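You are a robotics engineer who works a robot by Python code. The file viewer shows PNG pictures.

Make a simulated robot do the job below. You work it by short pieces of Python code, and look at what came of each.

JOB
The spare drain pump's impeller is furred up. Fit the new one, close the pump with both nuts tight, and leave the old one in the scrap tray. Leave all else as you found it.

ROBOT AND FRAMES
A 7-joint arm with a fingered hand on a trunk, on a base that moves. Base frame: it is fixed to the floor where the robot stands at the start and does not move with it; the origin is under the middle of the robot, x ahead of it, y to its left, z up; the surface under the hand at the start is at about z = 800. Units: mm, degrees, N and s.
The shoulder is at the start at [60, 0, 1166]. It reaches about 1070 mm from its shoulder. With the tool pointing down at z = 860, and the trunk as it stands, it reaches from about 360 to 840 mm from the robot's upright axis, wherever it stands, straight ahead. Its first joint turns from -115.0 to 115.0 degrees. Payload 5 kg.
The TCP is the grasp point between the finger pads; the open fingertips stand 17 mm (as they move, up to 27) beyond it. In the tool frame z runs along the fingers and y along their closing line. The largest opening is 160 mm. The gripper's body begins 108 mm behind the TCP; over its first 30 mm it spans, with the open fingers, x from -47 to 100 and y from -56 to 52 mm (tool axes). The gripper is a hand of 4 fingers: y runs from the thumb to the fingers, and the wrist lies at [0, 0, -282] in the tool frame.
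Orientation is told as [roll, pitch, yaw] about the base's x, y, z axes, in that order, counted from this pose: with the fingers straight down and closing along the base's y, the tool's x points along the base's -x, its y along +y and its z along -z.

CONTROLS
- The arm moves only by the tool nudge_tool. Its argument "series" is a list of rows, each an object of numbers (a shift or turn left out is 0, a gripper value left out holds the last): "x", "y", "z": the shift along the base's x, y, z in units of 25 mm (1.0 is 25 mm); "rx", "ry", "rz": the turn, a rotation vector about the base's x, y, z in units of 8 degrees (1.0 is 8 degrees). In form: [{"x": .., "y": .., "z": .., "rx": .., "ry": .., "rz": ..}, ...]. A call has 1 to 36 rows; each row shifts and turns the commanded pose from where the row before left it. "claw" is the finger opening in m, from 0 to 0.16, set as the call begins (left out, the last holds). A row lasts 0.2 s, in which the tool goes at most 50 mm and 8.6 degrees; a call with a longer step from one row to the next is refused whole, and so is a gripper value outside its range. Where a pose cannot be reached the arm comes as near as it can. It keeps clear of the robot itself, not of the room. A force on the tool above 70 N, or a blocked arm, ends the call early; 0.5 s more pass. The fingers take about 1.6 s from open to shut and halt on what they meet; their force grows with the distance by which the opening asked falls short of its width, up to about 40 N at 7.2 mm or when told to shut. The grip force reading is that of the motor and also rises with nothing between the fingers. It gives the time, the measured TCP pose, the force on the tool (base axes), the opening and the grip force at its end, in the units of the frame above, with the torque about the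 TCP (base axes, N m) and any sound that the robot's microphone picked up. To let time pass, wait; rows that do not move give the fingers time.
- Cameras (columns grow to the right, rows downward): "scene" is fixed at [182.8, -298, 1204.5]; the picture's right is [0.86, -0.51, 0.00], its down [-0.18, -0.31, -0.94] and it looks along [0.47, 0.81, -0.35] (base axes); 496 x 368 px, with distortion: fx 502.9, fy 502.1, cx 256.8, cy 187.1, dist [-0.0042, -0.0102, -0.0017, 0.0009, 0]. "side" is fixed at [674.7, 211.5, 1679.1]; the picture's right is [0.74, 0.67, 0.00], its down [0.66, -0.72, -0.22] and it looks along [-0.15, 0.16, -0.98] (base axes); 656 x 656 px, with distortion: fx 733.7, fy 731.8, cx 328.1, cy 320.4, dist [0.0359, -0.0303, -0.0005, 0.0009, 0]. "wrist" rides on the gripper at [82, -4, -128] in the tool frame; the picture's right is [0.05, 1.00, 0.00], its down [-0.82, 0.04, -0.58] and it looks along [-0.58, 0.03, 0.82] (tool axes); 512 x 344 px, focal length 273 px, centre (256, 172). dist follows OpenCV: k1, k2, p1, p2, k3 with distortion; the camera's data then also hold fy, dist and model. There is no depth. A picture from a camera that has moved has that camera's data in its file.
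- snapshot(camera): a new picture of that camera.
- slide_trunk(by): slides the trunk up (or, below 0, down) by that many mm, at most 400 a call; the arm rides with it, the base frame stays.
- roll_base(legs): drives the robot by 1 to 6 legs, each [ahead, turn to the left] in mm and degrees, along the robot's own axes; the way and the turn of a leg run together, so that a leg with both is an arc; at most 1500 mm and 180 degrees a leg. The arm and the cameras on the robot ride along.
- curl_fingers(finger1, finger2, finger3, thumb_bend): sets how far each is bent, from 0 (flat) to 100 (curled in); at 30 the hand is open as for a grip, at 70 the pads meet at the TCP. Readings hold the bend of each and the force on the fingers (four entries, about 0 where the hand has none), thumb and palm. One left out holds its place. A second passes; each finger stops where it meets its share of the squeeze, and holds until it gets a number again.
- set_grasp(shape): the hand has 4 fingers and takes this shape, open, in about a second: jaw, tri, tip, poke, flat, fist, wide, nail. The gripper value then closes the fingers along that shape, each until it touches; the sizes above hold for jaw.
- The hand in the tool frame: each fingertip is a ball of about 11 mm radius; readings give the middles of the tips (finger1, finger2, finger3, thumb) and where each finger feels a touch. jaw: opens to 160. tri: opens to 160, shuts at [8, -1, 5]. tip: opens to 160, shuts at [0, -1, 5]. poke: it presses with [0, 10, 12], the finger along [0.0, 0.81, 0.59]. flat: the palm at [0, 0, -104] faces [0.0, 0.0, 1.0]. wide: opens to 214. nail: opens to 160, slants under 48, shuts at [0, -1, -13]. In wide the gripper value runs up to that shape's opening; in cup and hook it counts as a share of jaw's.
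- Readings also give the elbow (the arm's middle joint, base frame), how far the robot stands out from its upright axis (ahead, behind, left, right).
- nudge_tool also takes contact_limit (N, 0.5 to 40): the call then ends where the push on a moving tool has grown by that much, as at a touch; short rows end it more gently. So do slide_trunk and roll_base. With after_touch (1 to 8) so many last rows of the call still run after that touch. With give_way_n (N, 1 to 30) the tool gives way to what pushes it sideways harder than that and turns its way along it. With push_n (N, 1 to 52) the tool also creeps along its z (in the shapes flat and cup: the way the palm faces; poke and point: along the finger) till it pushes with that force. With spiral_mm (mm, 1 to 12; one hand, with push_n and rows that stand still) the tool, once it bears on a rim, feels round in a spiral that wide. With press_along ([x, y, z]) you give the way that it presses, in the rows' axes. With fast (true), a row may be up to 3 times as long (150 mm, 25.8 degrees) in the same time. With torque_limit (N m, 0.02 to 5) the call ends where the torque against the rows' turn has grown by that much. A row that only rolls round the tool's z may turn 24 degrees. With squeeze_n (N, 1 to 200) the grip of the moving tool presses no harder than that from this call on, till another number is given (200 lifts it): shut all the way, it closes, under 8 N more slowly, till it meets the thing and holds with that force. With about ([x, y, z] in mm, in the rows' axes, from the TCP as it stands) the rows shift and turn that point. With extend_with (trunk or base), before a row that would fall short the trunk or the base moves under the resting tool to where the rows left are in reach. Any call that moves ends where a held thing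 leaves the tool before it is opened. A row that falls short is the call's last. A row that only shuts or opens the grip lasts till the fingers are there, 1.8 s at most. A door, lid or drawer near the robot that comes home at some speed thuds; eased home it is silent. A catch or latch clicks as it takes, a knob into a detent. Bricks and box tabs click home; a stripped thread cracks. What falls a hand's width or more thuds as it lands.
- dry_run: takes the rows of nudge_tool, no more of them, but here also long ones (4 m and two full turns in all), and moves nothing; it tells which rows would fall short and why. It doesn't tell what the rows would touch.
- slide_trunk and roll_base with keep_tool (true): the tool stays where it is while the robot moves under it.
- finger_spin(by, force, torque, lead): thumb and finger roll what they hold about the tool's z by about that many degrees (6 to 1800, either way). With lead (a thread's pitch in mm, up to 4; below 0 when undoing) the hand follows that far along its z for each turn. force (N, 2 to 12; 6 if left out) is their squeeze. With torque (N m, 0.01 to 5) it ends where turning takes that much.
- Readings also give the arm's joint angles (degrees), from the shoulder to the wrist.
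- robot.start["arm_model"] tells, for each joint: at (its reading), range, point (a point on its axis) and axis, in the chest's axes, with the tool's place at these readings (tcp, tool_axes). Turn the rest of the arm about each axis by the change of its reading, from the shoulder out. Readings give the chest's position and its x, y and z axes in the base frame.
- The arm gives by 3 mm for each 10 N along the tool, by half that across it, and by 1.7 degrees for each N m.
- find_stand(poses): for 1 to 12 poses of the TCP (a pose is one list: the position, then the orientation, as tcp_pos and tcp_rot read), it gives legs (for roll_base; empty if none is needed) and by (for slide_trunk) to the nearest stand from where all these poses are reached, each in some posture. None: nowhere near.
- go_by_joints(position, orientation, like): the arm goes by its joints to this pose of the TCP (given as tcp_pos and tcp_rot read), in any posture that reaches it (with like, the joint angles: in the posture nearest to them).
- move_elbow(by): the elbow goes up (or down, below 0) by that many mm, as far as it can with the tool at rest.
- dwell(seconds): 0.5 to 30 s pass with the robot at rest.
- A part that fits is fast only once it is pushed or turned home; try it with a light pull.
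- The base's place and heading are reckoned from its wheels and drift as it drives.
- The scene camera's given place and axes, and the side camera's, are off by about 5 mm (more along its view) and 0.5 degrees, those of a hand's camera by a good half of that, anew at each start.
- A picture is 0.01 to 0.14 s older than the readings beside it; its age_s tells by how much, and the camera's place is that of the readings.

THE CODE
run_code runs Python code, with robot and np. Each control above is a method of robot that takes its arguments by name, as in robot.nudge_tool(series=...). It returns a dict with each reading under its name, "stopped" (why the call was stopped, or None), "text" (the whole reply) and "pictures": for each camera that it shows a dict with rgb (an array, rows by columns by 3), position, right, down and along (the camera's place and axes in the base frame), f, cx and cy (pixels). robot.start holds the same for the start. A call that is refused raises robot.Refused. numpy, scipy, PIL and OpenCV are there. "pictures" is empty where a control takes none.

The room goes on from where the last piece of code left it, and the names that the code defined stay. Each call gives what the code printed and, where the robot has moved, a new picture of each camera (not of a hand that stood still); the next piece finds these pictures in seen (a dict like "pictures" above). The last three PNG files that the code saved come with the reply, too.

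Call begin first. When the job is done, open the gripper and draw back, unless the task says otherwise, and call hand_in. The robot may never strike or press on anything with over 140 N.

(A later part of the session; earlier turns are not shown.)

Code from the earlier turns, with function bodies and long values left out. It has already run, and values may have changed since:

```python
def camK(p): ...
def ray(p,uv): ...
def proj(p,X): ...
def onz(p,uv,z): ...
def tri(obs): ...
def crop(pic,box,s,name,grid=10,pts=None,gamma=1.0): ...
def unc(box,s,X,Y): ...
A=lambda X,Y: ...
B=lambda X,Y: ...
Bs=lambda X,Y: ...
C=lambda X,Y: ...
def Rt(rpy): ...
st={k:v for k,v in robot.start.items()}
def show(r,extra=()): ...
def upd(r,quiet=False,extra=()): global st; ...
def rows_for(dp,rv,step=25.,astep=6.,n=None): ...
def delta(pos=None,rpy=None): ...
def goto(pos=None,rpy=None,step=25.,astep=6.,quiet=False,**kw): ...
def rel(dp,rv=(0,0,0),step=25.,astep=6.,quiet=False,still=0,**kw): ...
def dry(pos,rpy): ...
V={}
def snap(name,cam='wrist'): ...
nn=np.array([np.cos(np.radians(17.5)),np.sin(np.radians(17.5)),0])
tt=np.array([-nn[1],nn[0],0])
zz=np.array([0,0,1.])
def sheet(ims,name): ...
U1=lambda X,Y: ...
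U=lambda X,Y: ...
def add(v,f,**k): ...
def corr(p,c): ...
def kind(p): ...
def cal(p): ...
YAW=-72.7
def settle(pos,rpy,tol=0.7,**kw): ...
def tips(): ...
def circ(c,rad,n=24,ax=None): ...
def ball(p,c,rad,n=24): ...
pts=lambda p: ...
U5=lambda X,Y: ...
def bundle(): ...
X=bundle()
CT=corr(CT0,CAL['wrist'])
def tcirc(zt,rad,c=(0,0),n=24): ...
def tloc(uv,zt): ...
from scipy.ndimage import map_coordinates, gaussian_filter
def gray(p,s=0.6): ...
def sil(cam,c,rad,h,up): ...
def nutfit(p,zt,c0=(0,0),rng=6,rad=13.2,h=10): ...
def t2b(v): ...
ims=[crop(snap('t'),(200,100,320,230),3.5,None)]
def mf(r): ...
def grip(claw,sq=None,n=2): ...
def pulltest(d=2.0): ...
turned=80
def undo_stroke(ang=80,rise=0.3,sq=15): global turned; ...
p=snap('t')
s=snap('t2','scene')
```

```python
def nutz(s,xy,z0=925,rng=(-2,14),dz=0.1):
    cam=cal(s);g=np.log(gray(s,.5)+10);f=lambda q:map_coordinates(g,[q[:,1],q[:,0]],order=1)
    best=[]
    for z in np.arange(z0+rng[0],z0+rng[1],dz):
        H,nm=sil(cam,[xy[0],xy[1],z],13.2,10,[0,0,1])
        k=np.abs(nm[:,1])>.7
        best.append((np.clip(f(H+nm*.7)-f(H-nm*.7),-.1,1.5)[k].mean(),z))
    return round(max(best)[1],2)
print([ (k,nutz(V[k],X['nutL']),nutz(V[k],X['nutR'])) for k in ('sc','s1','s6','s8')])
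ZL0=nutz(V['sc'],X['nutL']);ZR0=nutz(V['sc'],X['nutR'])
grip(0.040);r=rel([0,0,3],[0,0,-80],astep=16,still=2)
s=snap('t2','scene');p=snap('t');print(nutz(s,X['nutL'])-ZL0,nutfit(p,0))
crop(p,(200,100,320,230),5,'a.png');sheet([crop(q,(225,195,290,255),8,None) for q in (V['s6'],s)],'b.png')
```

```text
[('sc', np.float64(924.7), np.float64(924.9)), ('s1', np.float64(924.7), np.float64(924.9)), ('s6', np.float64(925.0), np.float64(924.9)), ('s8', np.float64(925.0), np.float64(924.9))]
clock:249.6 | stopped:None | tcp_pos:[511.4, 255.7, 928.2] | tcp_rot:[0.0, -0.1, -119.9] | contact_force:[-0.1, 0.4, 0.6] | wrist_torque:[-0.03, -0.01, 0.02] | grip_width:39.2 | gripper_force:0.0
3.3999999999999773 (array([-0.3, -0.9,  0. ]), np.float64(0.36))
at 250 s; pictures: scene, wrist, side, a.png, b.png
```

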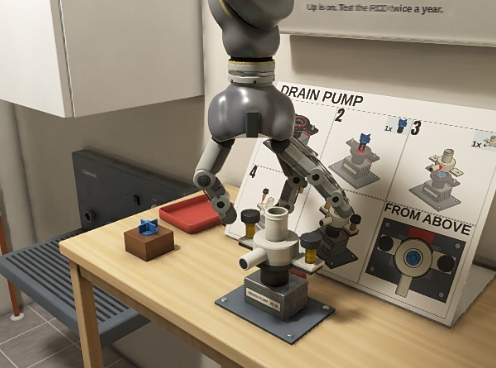

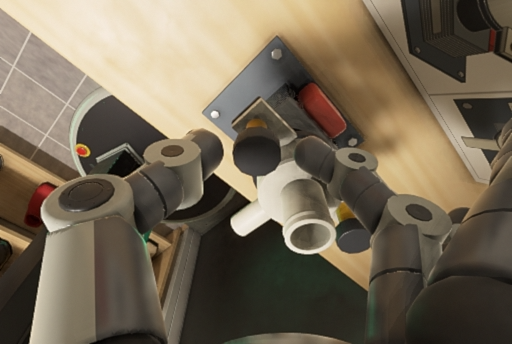

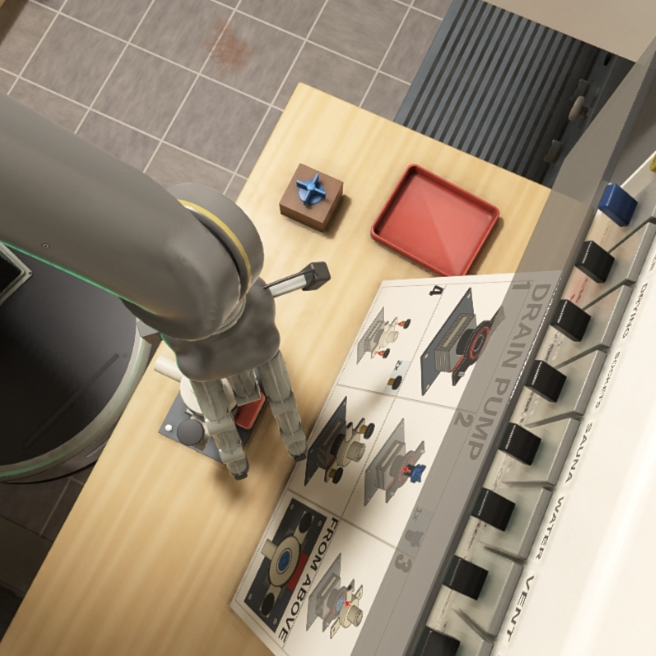

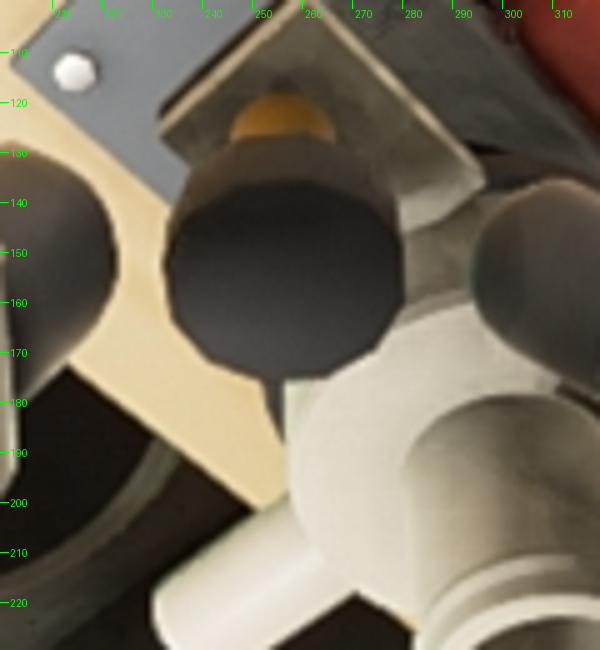

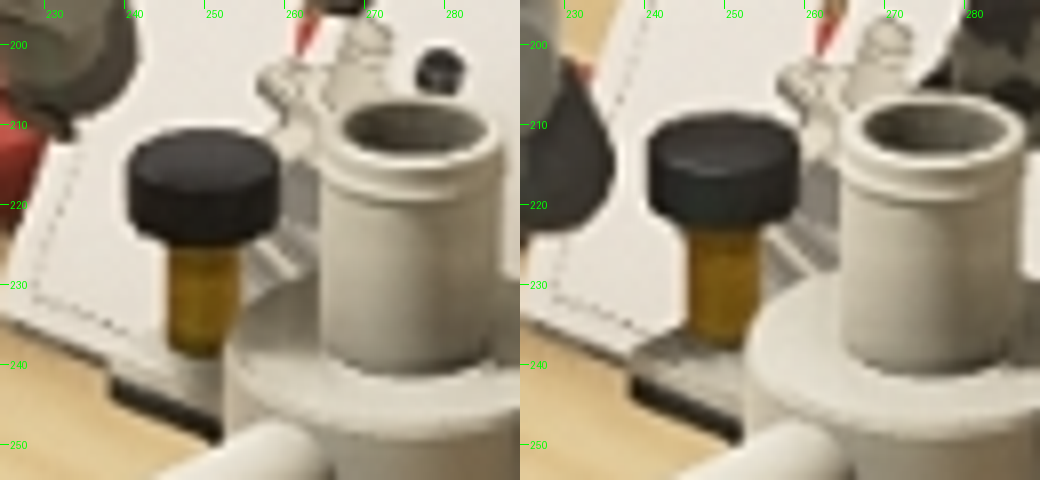

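```python
def recentre(xy,zref,zoff=0.0,lim=2.5):
    s=snap('t2','scene');p=snap('t')
    h=nutz(s,xy)-zref; ztop=925.1+h
    dz=np.clip((ztop+zoff-st['tcp_pos'][2])*0.5,-1.5,1.5)
    e,q=nutfit(p,zoff,rng=3)
    d=t2b([e[0],e[1],0])*0.6; d[2]=dz
    if np.linalg.norm(d[:2])>lim: d[:2]*=lim/np.linalg.norm(d[:2])
    rel(d,quiet=True)
    return round(h,2),e[:2],q
def undo2(xy,zref,ang=80,sq=15):
    # starts open at the clockwise end
    global turned
    info=recentre(xy,zref)
    r=grip(0.0,sq,3); w=r['grip_width']
    r=rel([0,0,0.2],[0,0,ang],astep=8,quiet=True,still=3);turned+=ang
    if r['stopped']: show(r);return None
    f0=mf(r);tq=r['wrist_torque'][2]
    f1=pulltest(2.0)
    free=f1[2]>-1.3
    print(turned,info,'w',w,st['tcp_pos'],st['tcp_rot'][2],'F',f0,'tq',tq,'pull',f1,'FREE?' if free else '')
    if free: return True
    rel([0,0,-2],quiet=True)
    grip(0.040)
    r=rel([0,0,0],[0,0,-ang],astep=16,quiet=True,still=1)
    if r['stopped']: show(r);return None
    return False
for i in range(14):
    fr=undo2(X['nutL'],ZL0)
    if fr is None or fr: break
p=snap('t');s=snap('t2','scene')
crop(p,(200,100,320,230),5,'a.png');sheet([crop(q,(225,195,290,255),8,None) for q in (V['s6'],s)],'b.png')
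```

```text
1280 (np.float64(3.4), array([-0.3, -0.9]), np.float64(0.36)) w 23.2 [513.4, 255.6, 928.9] -39.6 F [3.66 0.15 0.06] tq 0.0 pull [ 3.82  0.14 -3.76] 
1360 (np.float64(3.7), array([-0.75, -0.15]), np.float64(0.38)) w 23.8 [511.6, 256.7, 929.1] -39.4 F [ 2.8   2.05 -0.27] tq -0.03 pull [ 3.45  1.55 -3.68] 
1440 (np.float64(3.9), array([-0.3 , -0.15]), np.float64(0.35)) w 24.6 [511.4, 256.3, 927.9] -39.7 F [ 3.11  0.46 -0.11] tq -0.02 pull [ 3.32  0.8  -2.71] 
1520 (np.float64(4.1), array([-0.3 , -0.15]), np.float64(0.36)) w 23.5 [513.0, 255.0, 929.6] -39.9 F [ 4.96 -0.65 -0.1 ] tq -0.05 pull [ 6.01  1.12 -3.73] 
1600 (np.float64(4.3), array([-0.15,  0.  ]), np.float64(0.37)) w 23.2 [511.2, 255.4, 928.7] -39.5 F [ 3.17  1.48 -0.08] tq -0.01 pull [ 3.21  1.7  -3.91] 
1680 (np.float64(4.4), array([ 0.  , -0.15]), np.float64(0.37)) w 23.7 [513.5, 255.1, 928.9] -39.6 F [ 3.36  0.94 -0.3 ] tq -0.03 pull [ 3.25  0.98 -4.16] 
1760 (np.float64(4.7), array([-1.05,  0.45]), np.float64(0.36)) w 23.7 [509.7, 255.3, 930.7] -39.8 F [ 2.54  1.26 -0.17] tq 0.0 pull [ 1.06  0.76 -0.37] FREE?
at 316 s; pictures: scene, wrist, side, a.png, b.png
```

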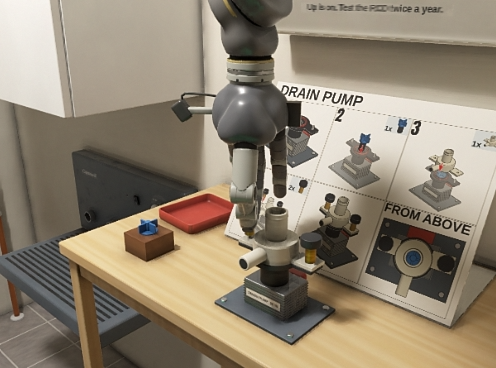

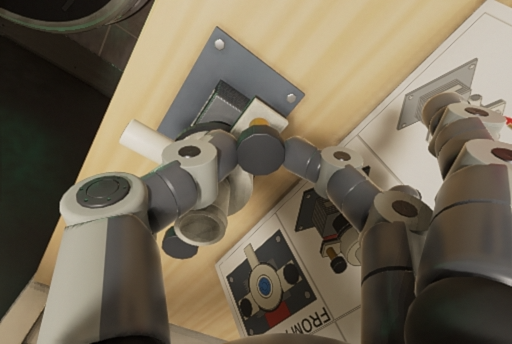

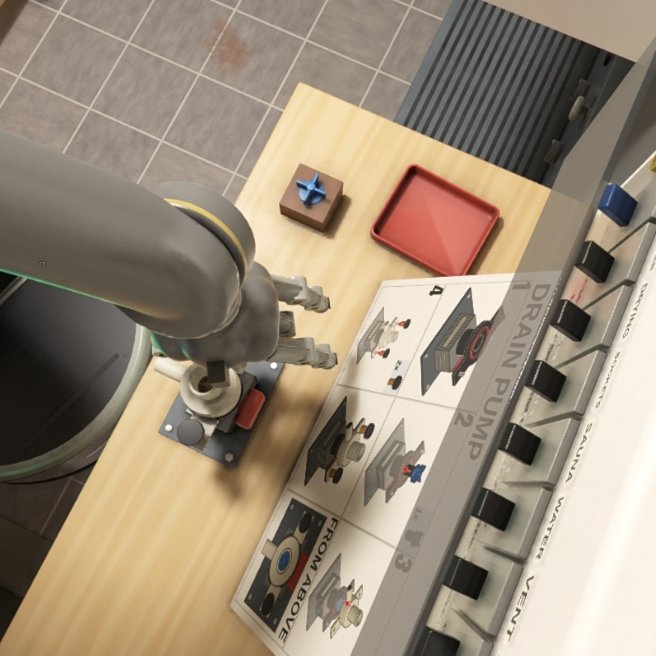

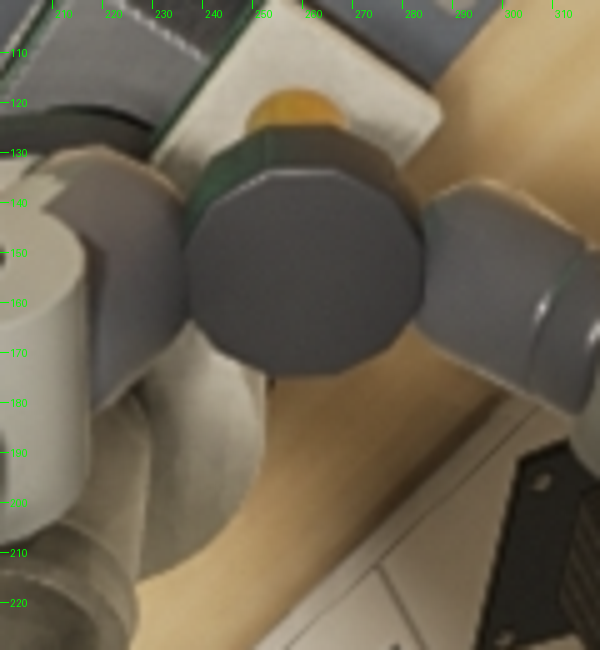

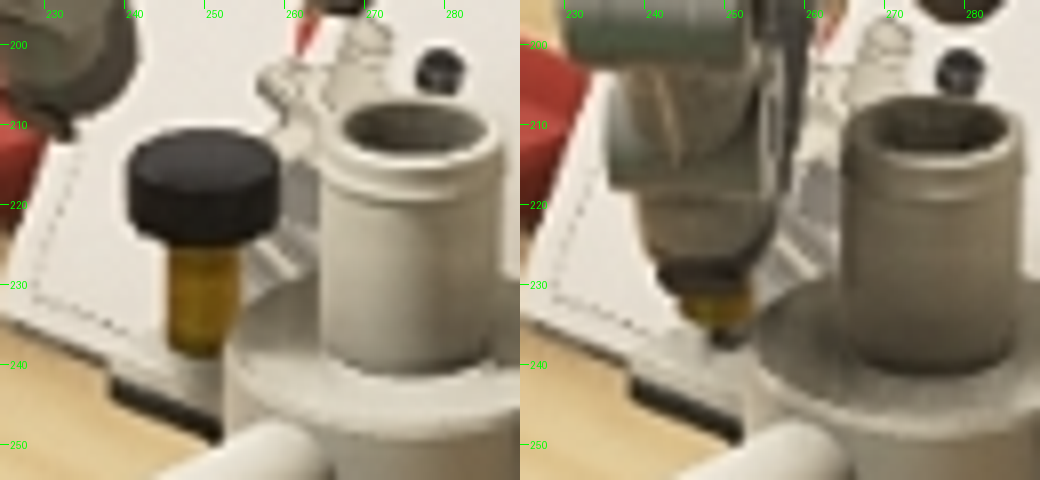

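```python
ims=[];ims2=[]
for d in (3,4,8):
    r=rel([0,0,d],step=1.5,contact_limit=3,still=2)
    ims.append(crop(snap('t','scene'),(225,185,290,255),6,None));ims2.append(crop(snap('t'),(210,90,310,190),4,None))
    if r['stopped']:break
if not r['stopped']:
    r=rel([0,0,15],[0,0,-33],step=4,astep=6,still=1)
    ims.append(crop(snap('t','scene'),(225,175,290,245),6,None));ims2.append(crop(snap('nutL_held'),(210,90,310,190),4,None))
sheet(ims,'a.png');sheet(ims2,'b.png')
```

```text
clock:316.8 | stopped:None | tcp_pos:[510.5, 254.1, 935.0] | tcp_rot:[0.2, -0.2, -39.8] | contact_force:[-0.2, -0.2, -0.6] | wrist_torque:[0.01, 0.02, 0.01] | grip_width:23.7 | gripper_force:15.1
clock:318.0 | stopped:None | tcp_pos:[510.4, 254.5, 939.2] | tcp_rot:[0.2, -0.2, -39.8] | contact_force:[0.0, 0.0, 0.2] | wrist_torque:[-0.05, 0.01, -0.02] | grip_width:23.7 | gripper_force:15.1
clock:319.8 | stopped:None | tcp_pos:[509.8, 254.2, 945.2] | tcp_rot:[0.2, -0.2, -39.8] | contact_force:[0.4, -0.2, -0.2] | wrist_torque:[0.01, 0.0, 0.01] | grip_width:23.7 | gripper_force:14.8
clock:321.5 | stopped:None | tcp_pos:[510.9, 253.6, 960.1] | tcp_rot:[0.2, 0.0, -72.9] | contact_force:[0.1, -0.4, -0.8] | wrist_torque:[0.0, 0.0, 0.01] | grip_width:23.7 | gripper_force:15.1
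at 322 s; pictures: scene, wrist, side, a.png, b.png
```

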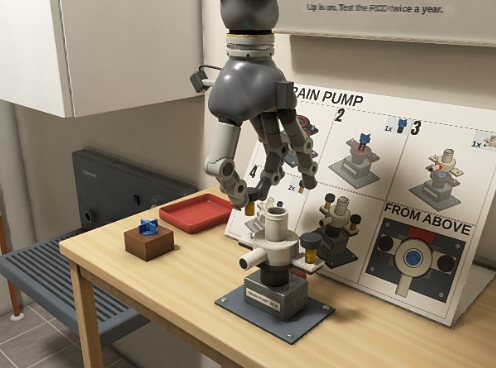

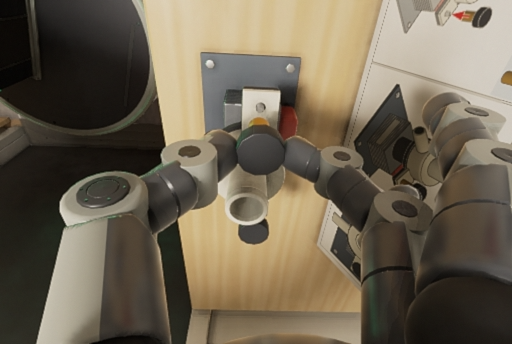

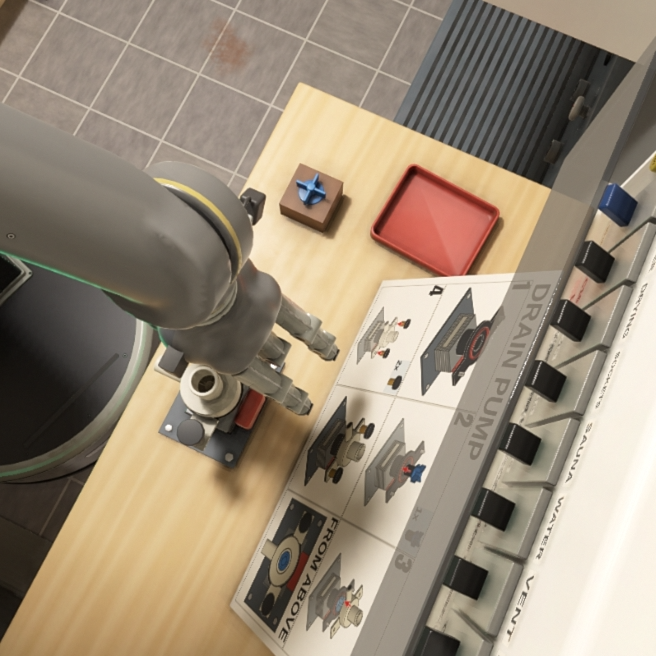

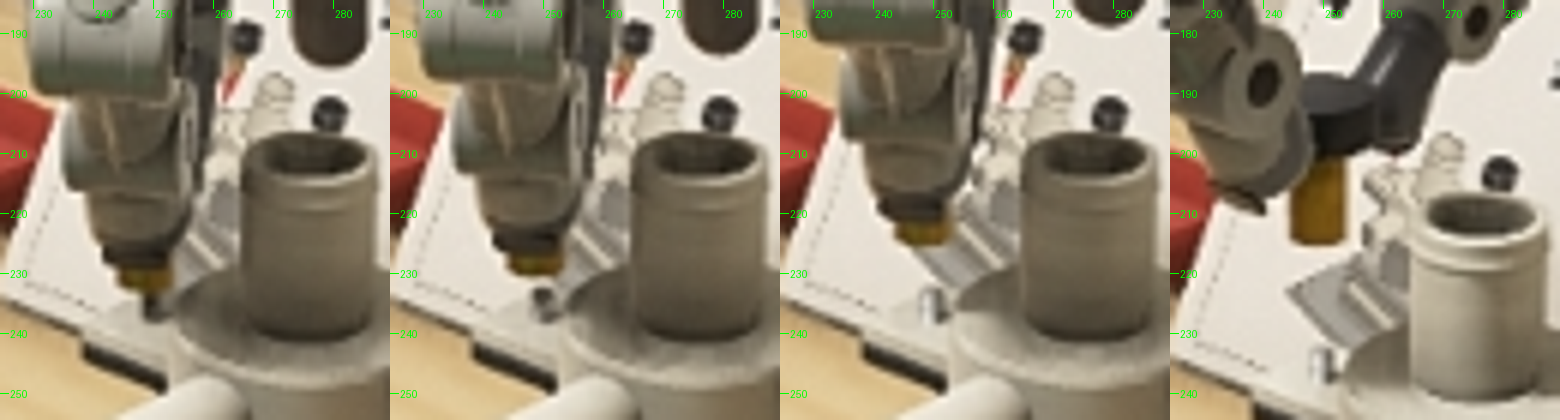

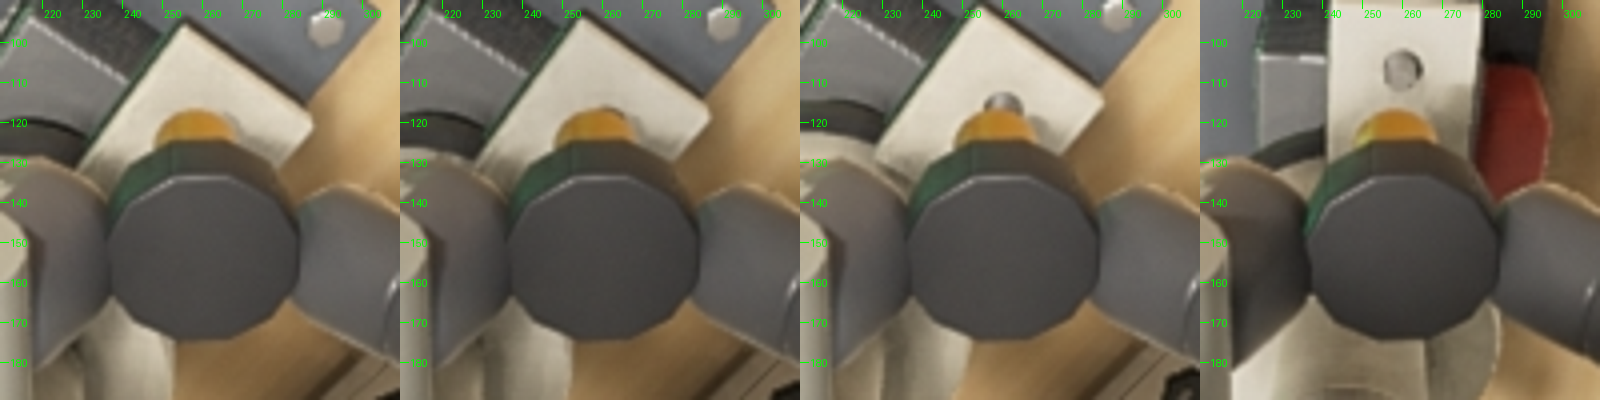

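```python
def NT(n,t,z): return n*nn+t*tt+z*zz
spotL=NT(515,170,0)
r=goto(spotL+[0,0,965],[0,0,YAW],step=12)
r=goto(spotL+[0,0,850],[0,0,YAW],step=12)
r=rel([0,0,0],still=2)
r=rel([0,0,-24],step=0.7,contact_limit=2);r=upd(robot.dwell(seconds=0.6));print(mf(r))
s=snap('t','scene');p=snap('t2')
crop(s,(140,220,260,320),7,'a.png');crop(p,(190,80,330,220),5,'b.png')
```

```text
clock:323.6 | stopped:None | tcp_pos:[439.3, 318.5, 965.6] | tcp_rot:[0.2, -0.1, -72.8] | contact_force:[0.8, 0.1, -0.1] | wrist_torque:[-0.02, 0.03, 0.03] | grip_width:23.7 | gripper_force:15.1
clock:325.9 | stopped:None | tcp_pos:[438.9, 314.5, 849.7] | tcp_rot:[-0.2, 0.2, -72.8] | contact_force:[0.4, -0.3, -0.7] | wrist_torque:[-0.02, 0.01, 0.0] | grip_width:23.7 | gripper_force:15.1
clock:326.6 | stopped:None | tcp_pos:[439.0, 314.4, 850.0] | tcp_rot:[-0.2, 0.2, -72.8] | contact_force:[-0.8, -0.8, 0.3] | wrist_torque:[-0.01, -0.03, 0.0] | grip_width:23.7 | gripper_force:14.9
clock:332.0 | stopped:stopped in row 24: the force on the tool changed by as much as was asked; the commanded pose now lies on the row's line, as far along as the tool got | tcp_pos:[440.6, 315.2, 833.4] | tcp_rot:[-0.2, 0.2, -72.8] | contact_force:[0.0, 0.4, -0.1] | wrist_torque:[-0.02, 0.0, 0.0] | grip_width:23.8 | gripper_force:15.0
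clock:332.6 | stopped:None | tcp_pos:[440.6, 315.1, 833.4] | tcp_rot:[-0.2, 0.2, -72.8] | contact_force:[0.5, -0.4, 0.3] | wrist_torque:[0.02, 0.02, 0.0] | grip_width:23.8 | gripper_force:15.4
[-0.13 -0.2   0.7 ]
at 333 s; pictures: scene, wrist, side, a.png, b.png
```

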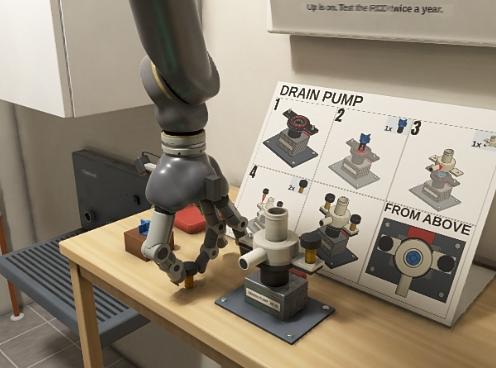

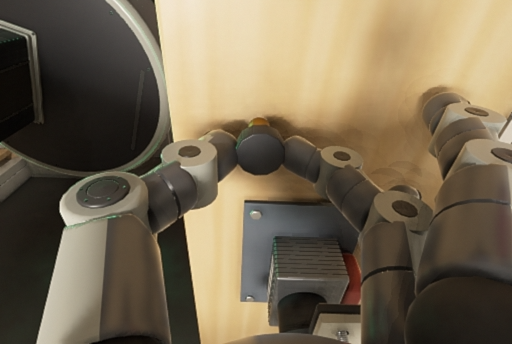

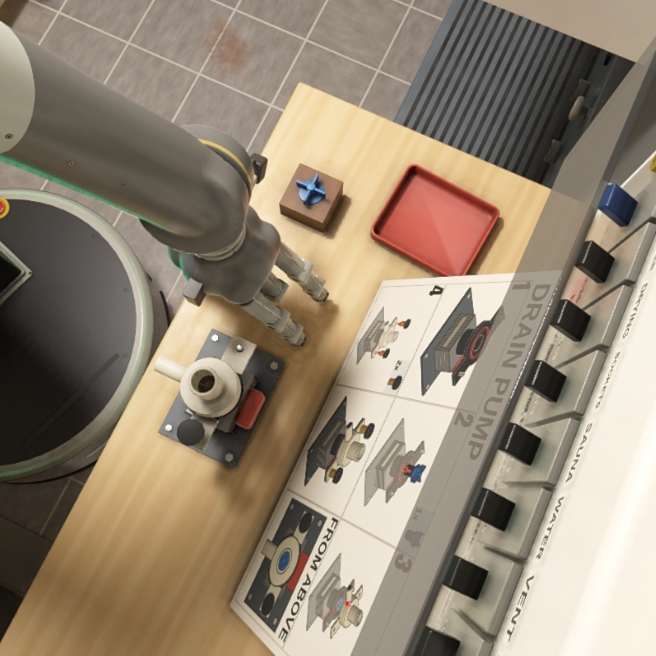

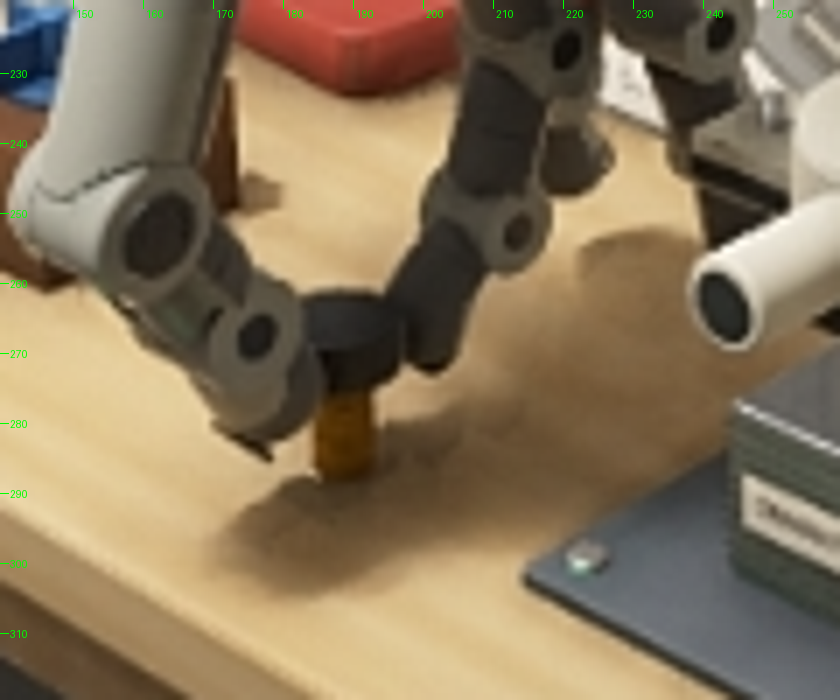

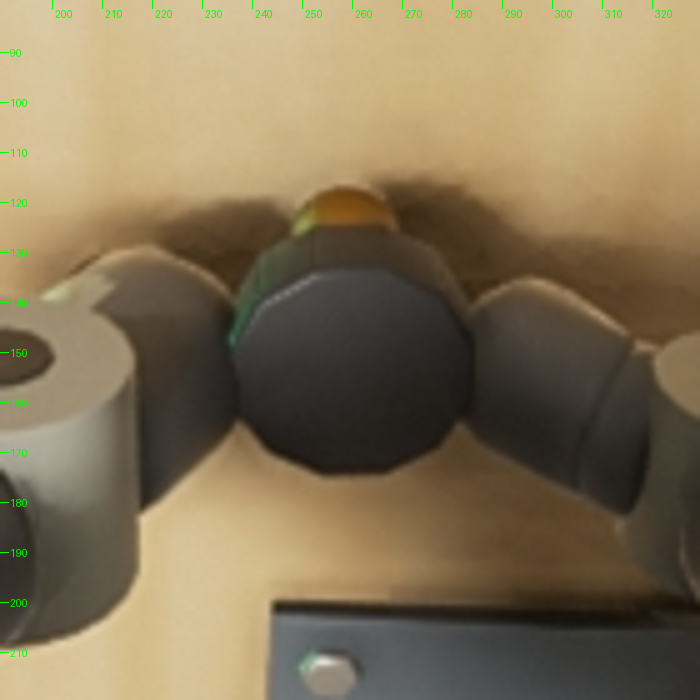

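```python
r=rel([0,0,-0.4],still=4);print(mf(r))
PL=np.array(st['tcp_pos'])
grip(0.03,n=3);grip(0.046,n=3);show(st)
p=snap('t2');print(nutfit(p,0.5))
r=rel([0,0,40],step=8)
s=snap('t','scene')
crop(s,(140,220,260,320),7,'a.png');crop(p,(190,80,330,220),5,'b.png')
```

```text
clock:333.7 | stopped:None | tcp_pos:[440.6, 315.2, 833.4] | tcp_rot:[-0.2, 0.2, -72.8] | contact_force:[-0.3, 0.0, 0.0] | wrist_torque:[-0.02, 0.0, 0.01] | grip_width:23.8 | gripper_force:15.1
[ 0.04 -0.05  0.4 ]
clock:336.4 | stopped:None | tcp_pos:[440.6, 315.2, 833.2] | tcp_rot:[-0.2, 0.2, -72.7] | contact_force:[0.0, 0.3, 0.4] | wrist_torque:[0.0, 0.03, -0.03] | grip_width:46.8 | gripper_force:0.1
(array([-0.45,  0.45,  0.5 ]), np.float64(0.25))
clock:337.9 | stopped:None | tcp_pos:[441.4, 315.2, 874.2] | tcp_rot:[-0.2, 0.2, -72.8] | contact_force:[0.2, -0.2, 0.1] | wrist_torque:[0.06, 0.03, 0.03] | grip_width:46.8 | gripper_force:0.0
at 338 s; pictures: scene, wrist, side, a.png, b.png
```

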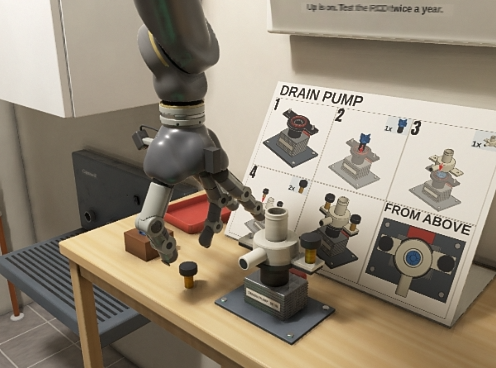

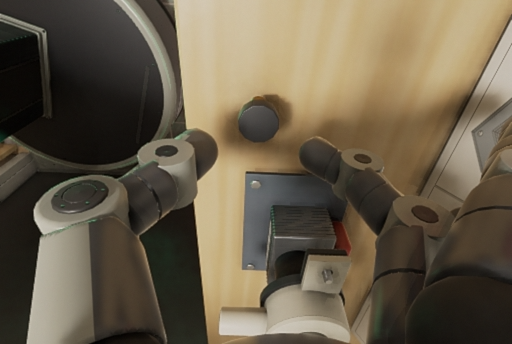

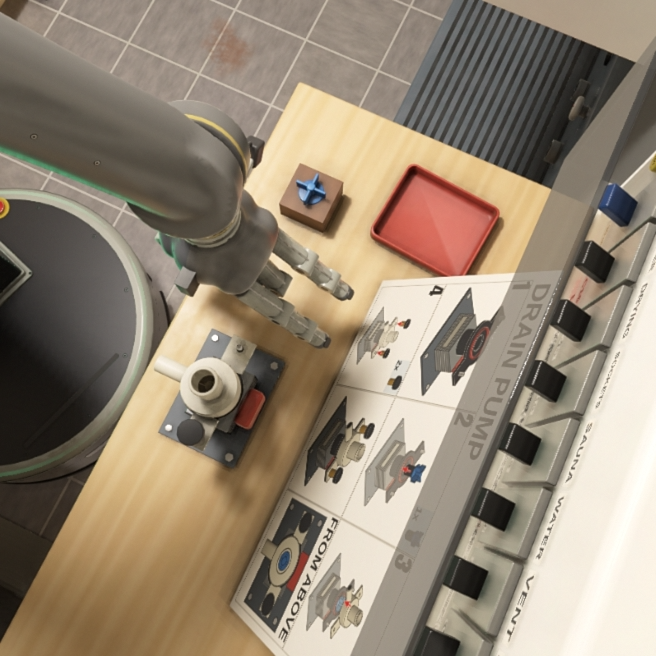

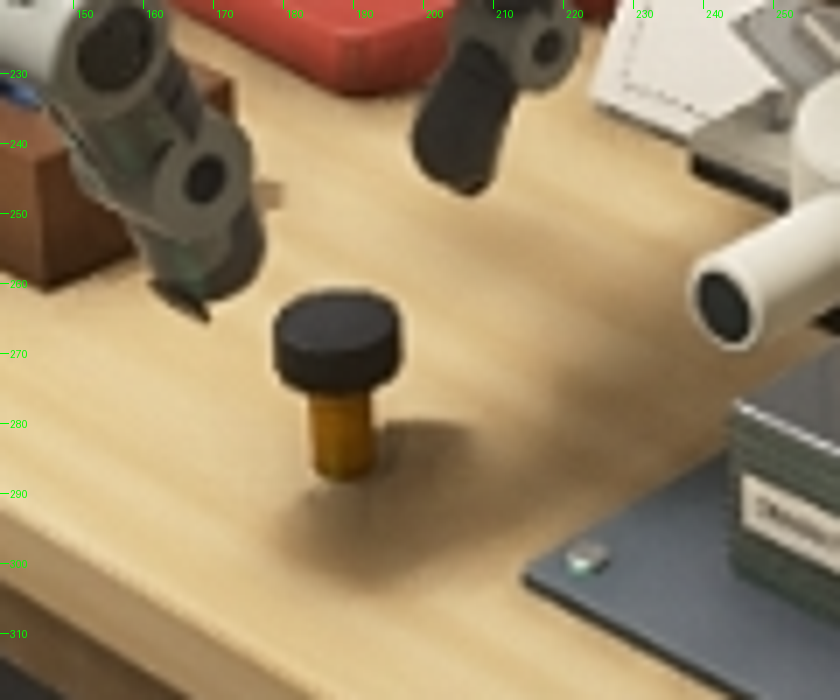

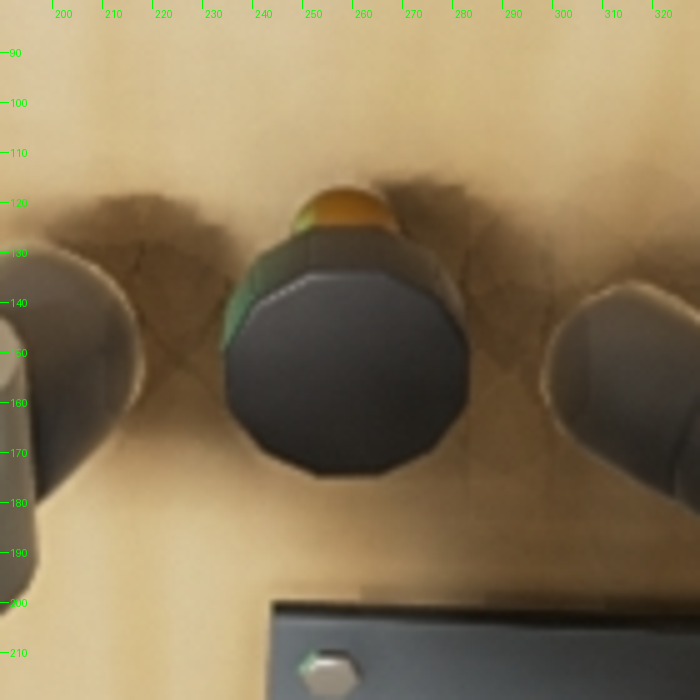

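```python
r=goto([441,315,990],[0,0,YAW],step=20)
r=goto([542.5,157,990],[0,0,YAW],step=20)
r=goto([542.5,157,955],[0,0,YAW],step=10);r=rel([0,0,0],still=2)
p=snap('t');e,q=nutfit(p,st['tcp_pos'][2]-925.1);print(e,q)
ims=[crop(p,(200,100,320,230),3.5,None,pts=sil(CT,e,13.2,10,[0,0,-1])[0])]
r=rel(t2b([e[0],e[1],0]),quiet=True)
r=rel([0,0,925.3-st['tcp_pos'][2]],step=5,contact_limit=4,still=0)
for d in (0,47,-80):
    if d: r=rel([0,0,0],[0,0,d],astep=8,contact_limit=4,quiet=True)
    if r['stopped']: show(r);break
    r=upd(robot.dwell(seconds=0.5));p=snap('t');e,sc_=nutfit(p,0);print(e,sc_,t2b(e))
    ims.append(crop(p,(200,100,320,230),3.5,None,pts=sil(CT,e,13.2,10,[0,0,-1])[0]))
sheet(ims,'a.png')
```

```text
clock:339.6 | stopped:None | tcp_pos:[440.5, 314.5, 989.7] | tcp_rot:[0.2, -0.1, -72.4] | contact_force:[-0.4, -0.4, -0.4] | wrist_torque:[-0.01, 0.04, 0.0] | grip_width:47.0 | gripper_force:0.1
clock:342.2 | stopped:None | tcp_pos:[542.5, 156.2, 989.7] | tcp_rot:[-0.2, -0.2, -72.6] | contact_force:[-0.2, -0.2, 0.1] | wrist_torque:[-0.03, 0.01, 0.02] | grip_width:47.0 | gripper_force:0.0
clock:343.5 | stopped:None | tcp_pos:[541.5, 156.9, 955.1] | tcp_rot:[-0.2, -0.2, -72.7] | contact_force:[0.4, 0.5, 0.3] | wrist_torque:[0.04, 0.01, -0.04] | grip_width:47.0 | gripper_force:0.0
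clock:344.1 | stopped:None | tcp_pos:[541.6, 156.9, 955.2] | tcp_rot:[-0.1, -0.2, -72.7] | contact_force:[0.6, 0.5, 0.4] | wrist_torque:[0.0, 0.01, 0.0] | grip_width:47.0 | gripper_force:0.0
[-1.2  0.9 30.1] 0.39
clock:346.3 | stopped:None | tcp_pos:[543.1, 156.0, 926.5] | tcp_rot:[-0.1, -0.2, -72.7] | contact_force:[0.3, 0.7, 0.9] | wrist_torque:[0.0, 0.01, -0.03] | grip_width:47.0 | gripper_force:0.1
clock:346.8 | stopped:None | tcp_pos:[543.2, 156.0, 926.6] | tcp_rot:[-0.1, -0.2, -72.7] | contact_force:[0.6, 0.9, -0.2] | wrist_torque:[-0.01, -0.01, 0.02] | grip_width:47.0 | gripper_force:0.0
[0.75 0.15 0.  ] 0.44 [-0.08  0.76 -0.  ]
clock:349.0 | stopped:None | tcp_pos:[542.9, 156.2, 927.4] | tcp_rot:[-0.2, 0.3, -25.9] | contact_force:[0.8, 0.1, 0.5] | wrist_torque:[0.02, 0.0, -0.01] | grip_width:47.0 | gripper_force:0.1
[ 0.3  -0.15  0.  ] 0.47 [-0.34 -0.    0.  ]
clock:352.0 | stopped:None | tcp_pos:[543.0, 156.1, 927.1] | tcp_rot:[-0.2, 0.0, -105.7] | contact_force:[0.2, -0.4, -0.6] | wrist_torque:[-0.03, 0.03, 0.02] | grip_width:47.0 | gripper_force:0.1
[-0.3  -0.15  0.  ] 0.4 [-0.23 -0.25  0.  ]
at 352 s; pictures: scene, wrist, side, a.png
```

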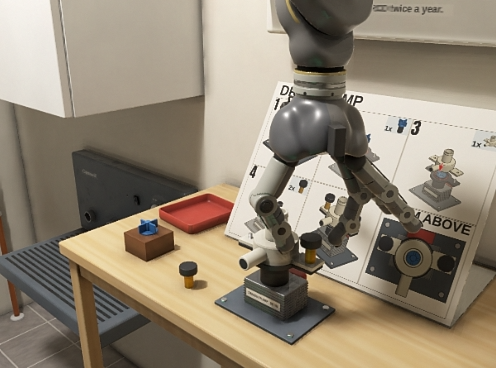

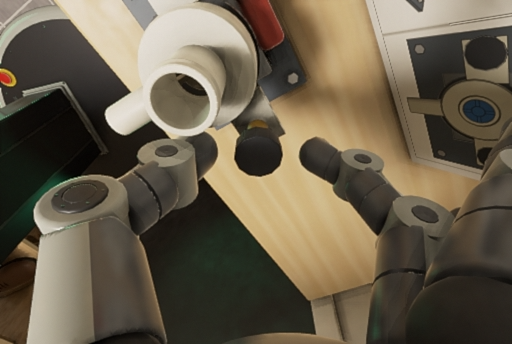

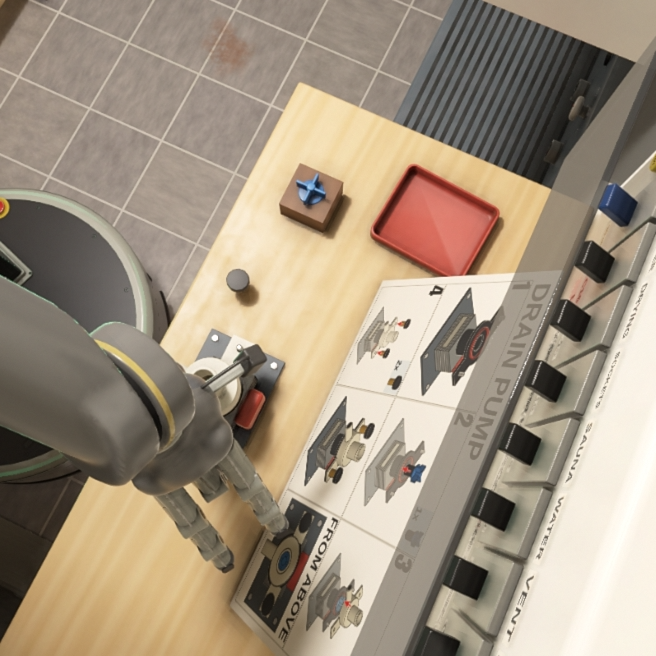

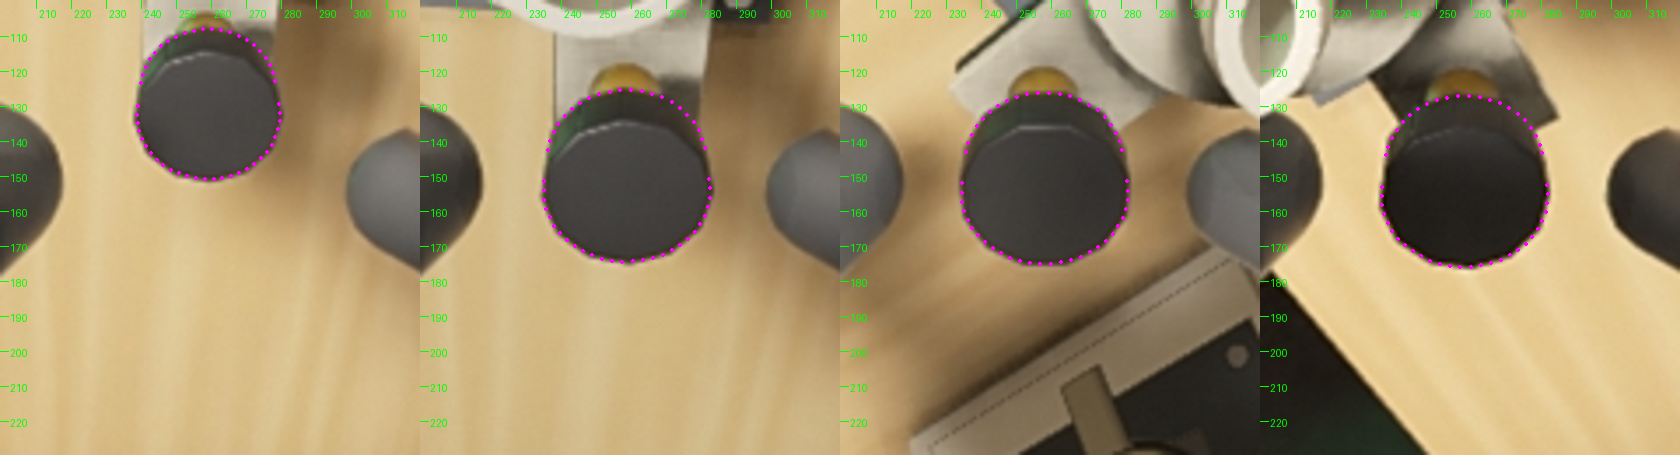

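```python
r=rel([0,0,-1.2],quiet=True)
r=grip(0.0,25,3);show(r,['finger forces','touch'])
ims=[crop(snap('t'),(220,110,300,190),5,None)]
for i in range(16):
    a=2.5 if i<12 else 12.5
    r=rel([0,0,0],[0,0,a],astep=5,quiet=True,still=1);print(r['tcp_rot'][2],r['wrist_torque'],r['contact_force'],r['grip_width'],r['stopped'])
    if i in(5,11,15): ims.append(crop(snap('t'),(220,110,300,190),5,None))
    if r['stopped'] or abs(r['wrist_torque'][2])>1.2: break
sheet(ims,'a.png')
```

```text
clock:354.6 | stopped:None | tcp_pos:[543.0, 157.9, 924.8] | tcp_rot:[-0.1, 0.0, -105.7] | contact_force:[-0.6, -1.0, -0.1] | wrist_torque:[0.02, -0.04, -0.02] | grip_width:24.0 | gripper_force:25.4 | finger forces:[0.0, 21.9, 0.1, 0.0, 21.9, 0.0] | touch:[None, [1.0, 12.0, 5.9], None, [-1.4, -14.5, 4.0]]
-103.4 [0.0, -0.05, -0.03] [-0.3, -0.3, -0.3] 24.0 None
-101.0 [0.01, -0.03, -0.06] [-0.4, 0.3, -0.3] 24.0 None
-98.5 [-0.04, -0.04, -0.08] [0.1, -0.3, 0.3] 24.0 None
-96.0 [-0.02, -0.01, -0.04] [-1.4, 0.3, 0.5] 24.0 None
-93.5 [0.01, -0.02, -0.01] [-1.2, -0.2, -0.1] 24.0 None
-91.2 [0.0, -0.02, -0.02] [-1.4, -0.2, 0.0] 24.0 None
-88.5 [0.02, -0.04, -0.04] [-0.9, -1.1, 0.5] 24.0 None
-85.9 [-0.01, -0.05, -0.02] [-0.9, 0.1, 0.1] 24.0 None
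-83.4 [0.01, -0.06, -0.06] [-1.1, 0.0, 0.6] 24.0 None
-80.9 [-0.01, -0.01, -0.01] [-1.2, -0.8, -0.3] 24.0 None
-78.6 [-0.02, 0.0, -0.05] [-0.6, 0.0, 0.4] 24.0 None
-76.0 [0.02, -0.04, -0.04] [1.0, 0.3, -0.2] 24.0 None
-63.4 [0.05, -0.04, -0.01] [-1.2, -0.2, -0.5] 24.0 None
-50.9 [0.02, -0.02, 0.01] [-1.5, 0.1, 0.7] 23.9 None
-38.4 [0.05, -0.01, -0.02] [-0.8, 0.4, -0.5] 23.9 None
-26.0 [0.01, -0.01, 0.0] [-1.1, 0.2, 0.1] 23.9 None
at 365 s; pictures: scene, wrist, side, a.png
```

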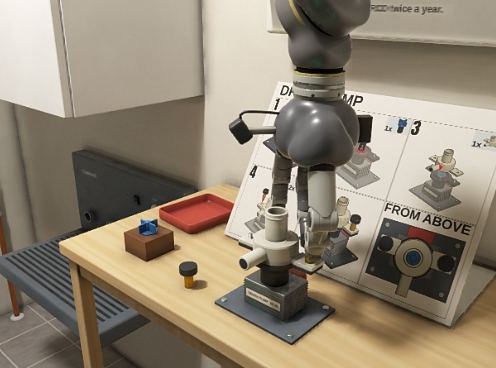

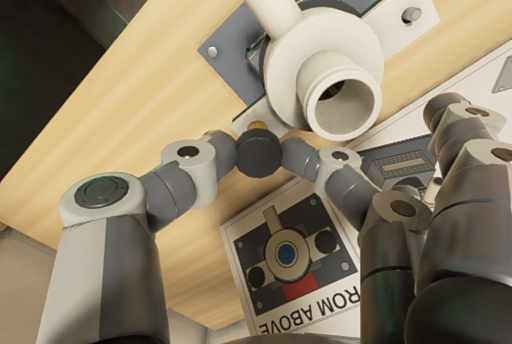

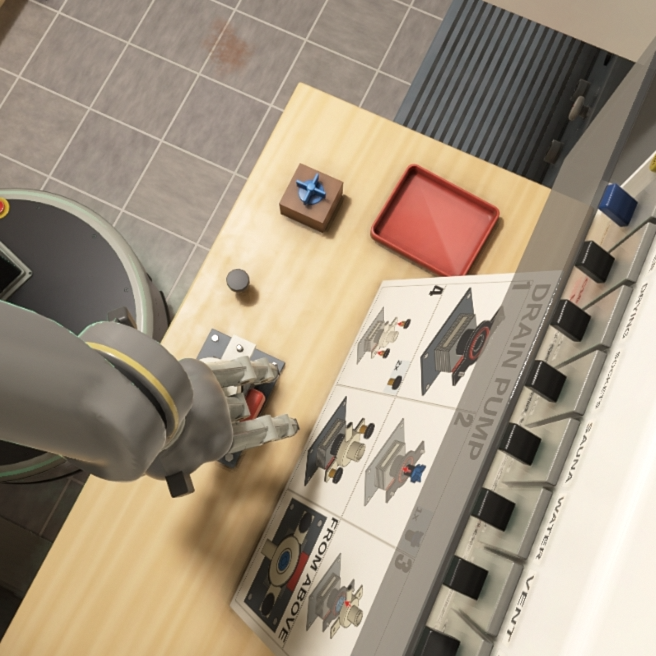

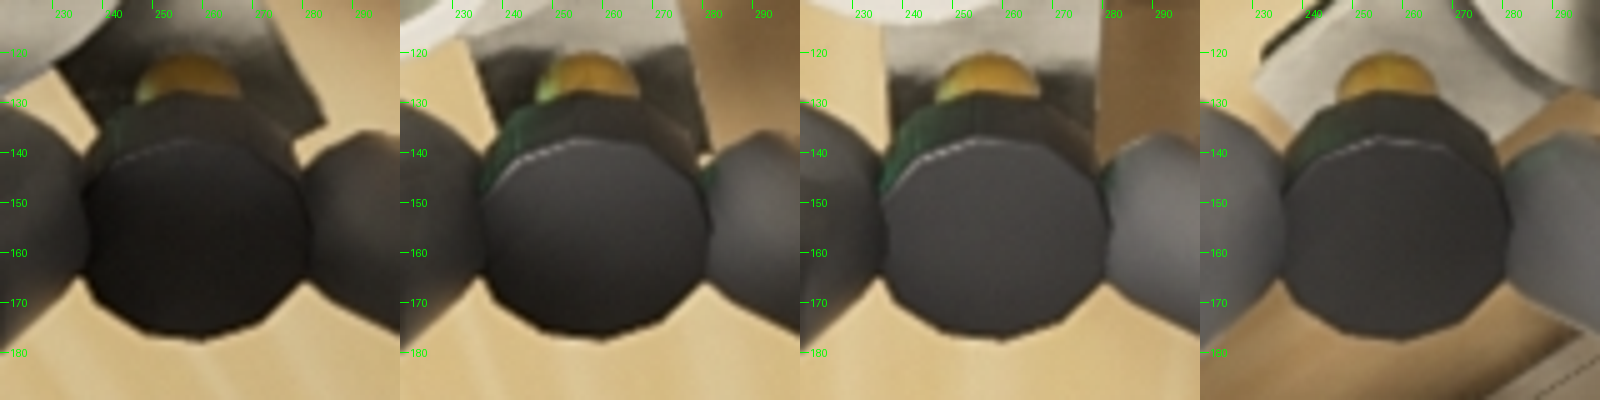

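```python
turned=80
grip(0.040);r=rel([0,0,0],[0,0,-80],astep=16,quiet=True,still=1)
for i in range(14):
    fr=undo2(X['nutR'],ZR0)
    if fr is None or fr: break
p=snap('t');s=snap('t2','scene')
crop(p,(200,100,320,230),5,'a.png');sheet([crop(q,(280,215,345,280),8,None) for q in (V['s6'],s)],'b.png')
```

```text
160 (np.float64(0.2), array([-1.05, -0.6 ]), np.float64(0.4)) w 23.4 [542.6, 157.7, 925.4] -26.0 F [0.43 0.46 0.69] tq -0.03 pull [ 2.33  0.71 -4.41] 
240 (np.float64(0.4), array([-0.75,  0.3 ]), np.float64(0.41)) w 24.3 [542.9, 157.1, 924.9] -25.8 F [2.37 1.67 0.06] tq 0.01 pull [ 3.36  1.42 -1.77] 
320 (np.float64(0.6), array([-0.15,  0.45]), np.float64(0.4)) w 23.5 [544.4, 156.8, 925.7] -25.7 F [ 4.    0.55 -0.05] tq -0.03 pull [ 4.45  0.45 -3.92] 
400 (np.float64(0.9), array([ 0.15, -0.75]), np.float64(0.41)) w 23.9 [543.2, 156.8, 925.6] -25.5 F [2.44 1.54 0.06] tq -0.03 pull [ 2.51  1.69 -4.  ] 
480 (np.float64(1.1), array([-0.3 ,  0.45]), np.float64(0.4)) w 22.8 [543.8, 156.0, 925.7] -25.7 F [3.67 0.84 0.17] tq -0.04 pull [ 4.24  1.19 -2.5 ] 
560 (np.float64(1.4), array([ 0. , -0.6]), np.float64(0.41)) w 22.3 [543.8, 157.2, 927.2] -25.5 F [ 3.88  0.28 -0.01] tq 0.0 pull [ 4.11 -0.16 -4.38] 
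640 (np.float64(1.5), array([ 0.3 , -0.75]), np.float64(0.41)) w 24.2 [544.0, 155.6, 926.9] -25.5 F [ 4.16 -0.09 -0.16] tq -0.05 pull [ 4.29 -0.35 -2.26] 
720 (np.float64(1.8), array([0.3 , 0.45]), np.float64(0.41)) w 23.4 [543.8, 156.7, 927.5] -25.8 F [ 4.05 -0.36 -0.1 ] tq -0.02 pull [ 4.97  0.5  -4.11] 
800 (np.float64(2.0), array([-0.15,  0.9 ]), np.float64(0.41)) w 24.1 [543.4, 155.0, 928.6] -25.6 F [ 1.69  2.25 -0.06] tq -0.03 pull [ 2.1   2.08 -4.58] 
880 (np.float64(2.3), array([-0.15, -0.45]), np.float64(0.41)) w 22.2 [542.0, 156.6, 927.5] -25.6 F [ 3.76 -0.3   0.2 ] tq -0.03 pull [ 3.96 -0.09 -2.28] 
960 (np.float64(2.5), array([-0.15,  0.  ]), np.float64(0.42)) w 22.0 [543.4, 157.5, 928.2] -25.8 F [ 2.58  1.71 -0.09] tq -0.06 pull [ 3.64  1.49 -4.43] 
1040 (np.float64(2.6), array([0.3 , 0.45]), np.float64(0.42)) w 23.1 [543.6, 157.1, 927.4] -26.0 F [ 2.8  -0.36 -0.16] tq -0.06 pull [ 0.74 -0.38 -1.91] 
1120 (np.float64(2.9), array([ 0.15, -0.45]), np.float64(0.42)) w 24.1 [543.9, 157.1, 927.4] -25.8 F [0.45 0.05 0.04] tq -0.05 pull [ 1.36  2.03 -4.37] 
1200 (np.float64(3.1), array([-0.15,  0.  ]), np.float64(0.42)) w 23.2 [543.1, 157.1, 927.2] -25.3 F [ 1.6   2.39 -0.04] tq 0.0 pull [ 2.11  2.66 -3.87]
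at 508 s; pictures: scene, wrist, side, a.png, b.png
```

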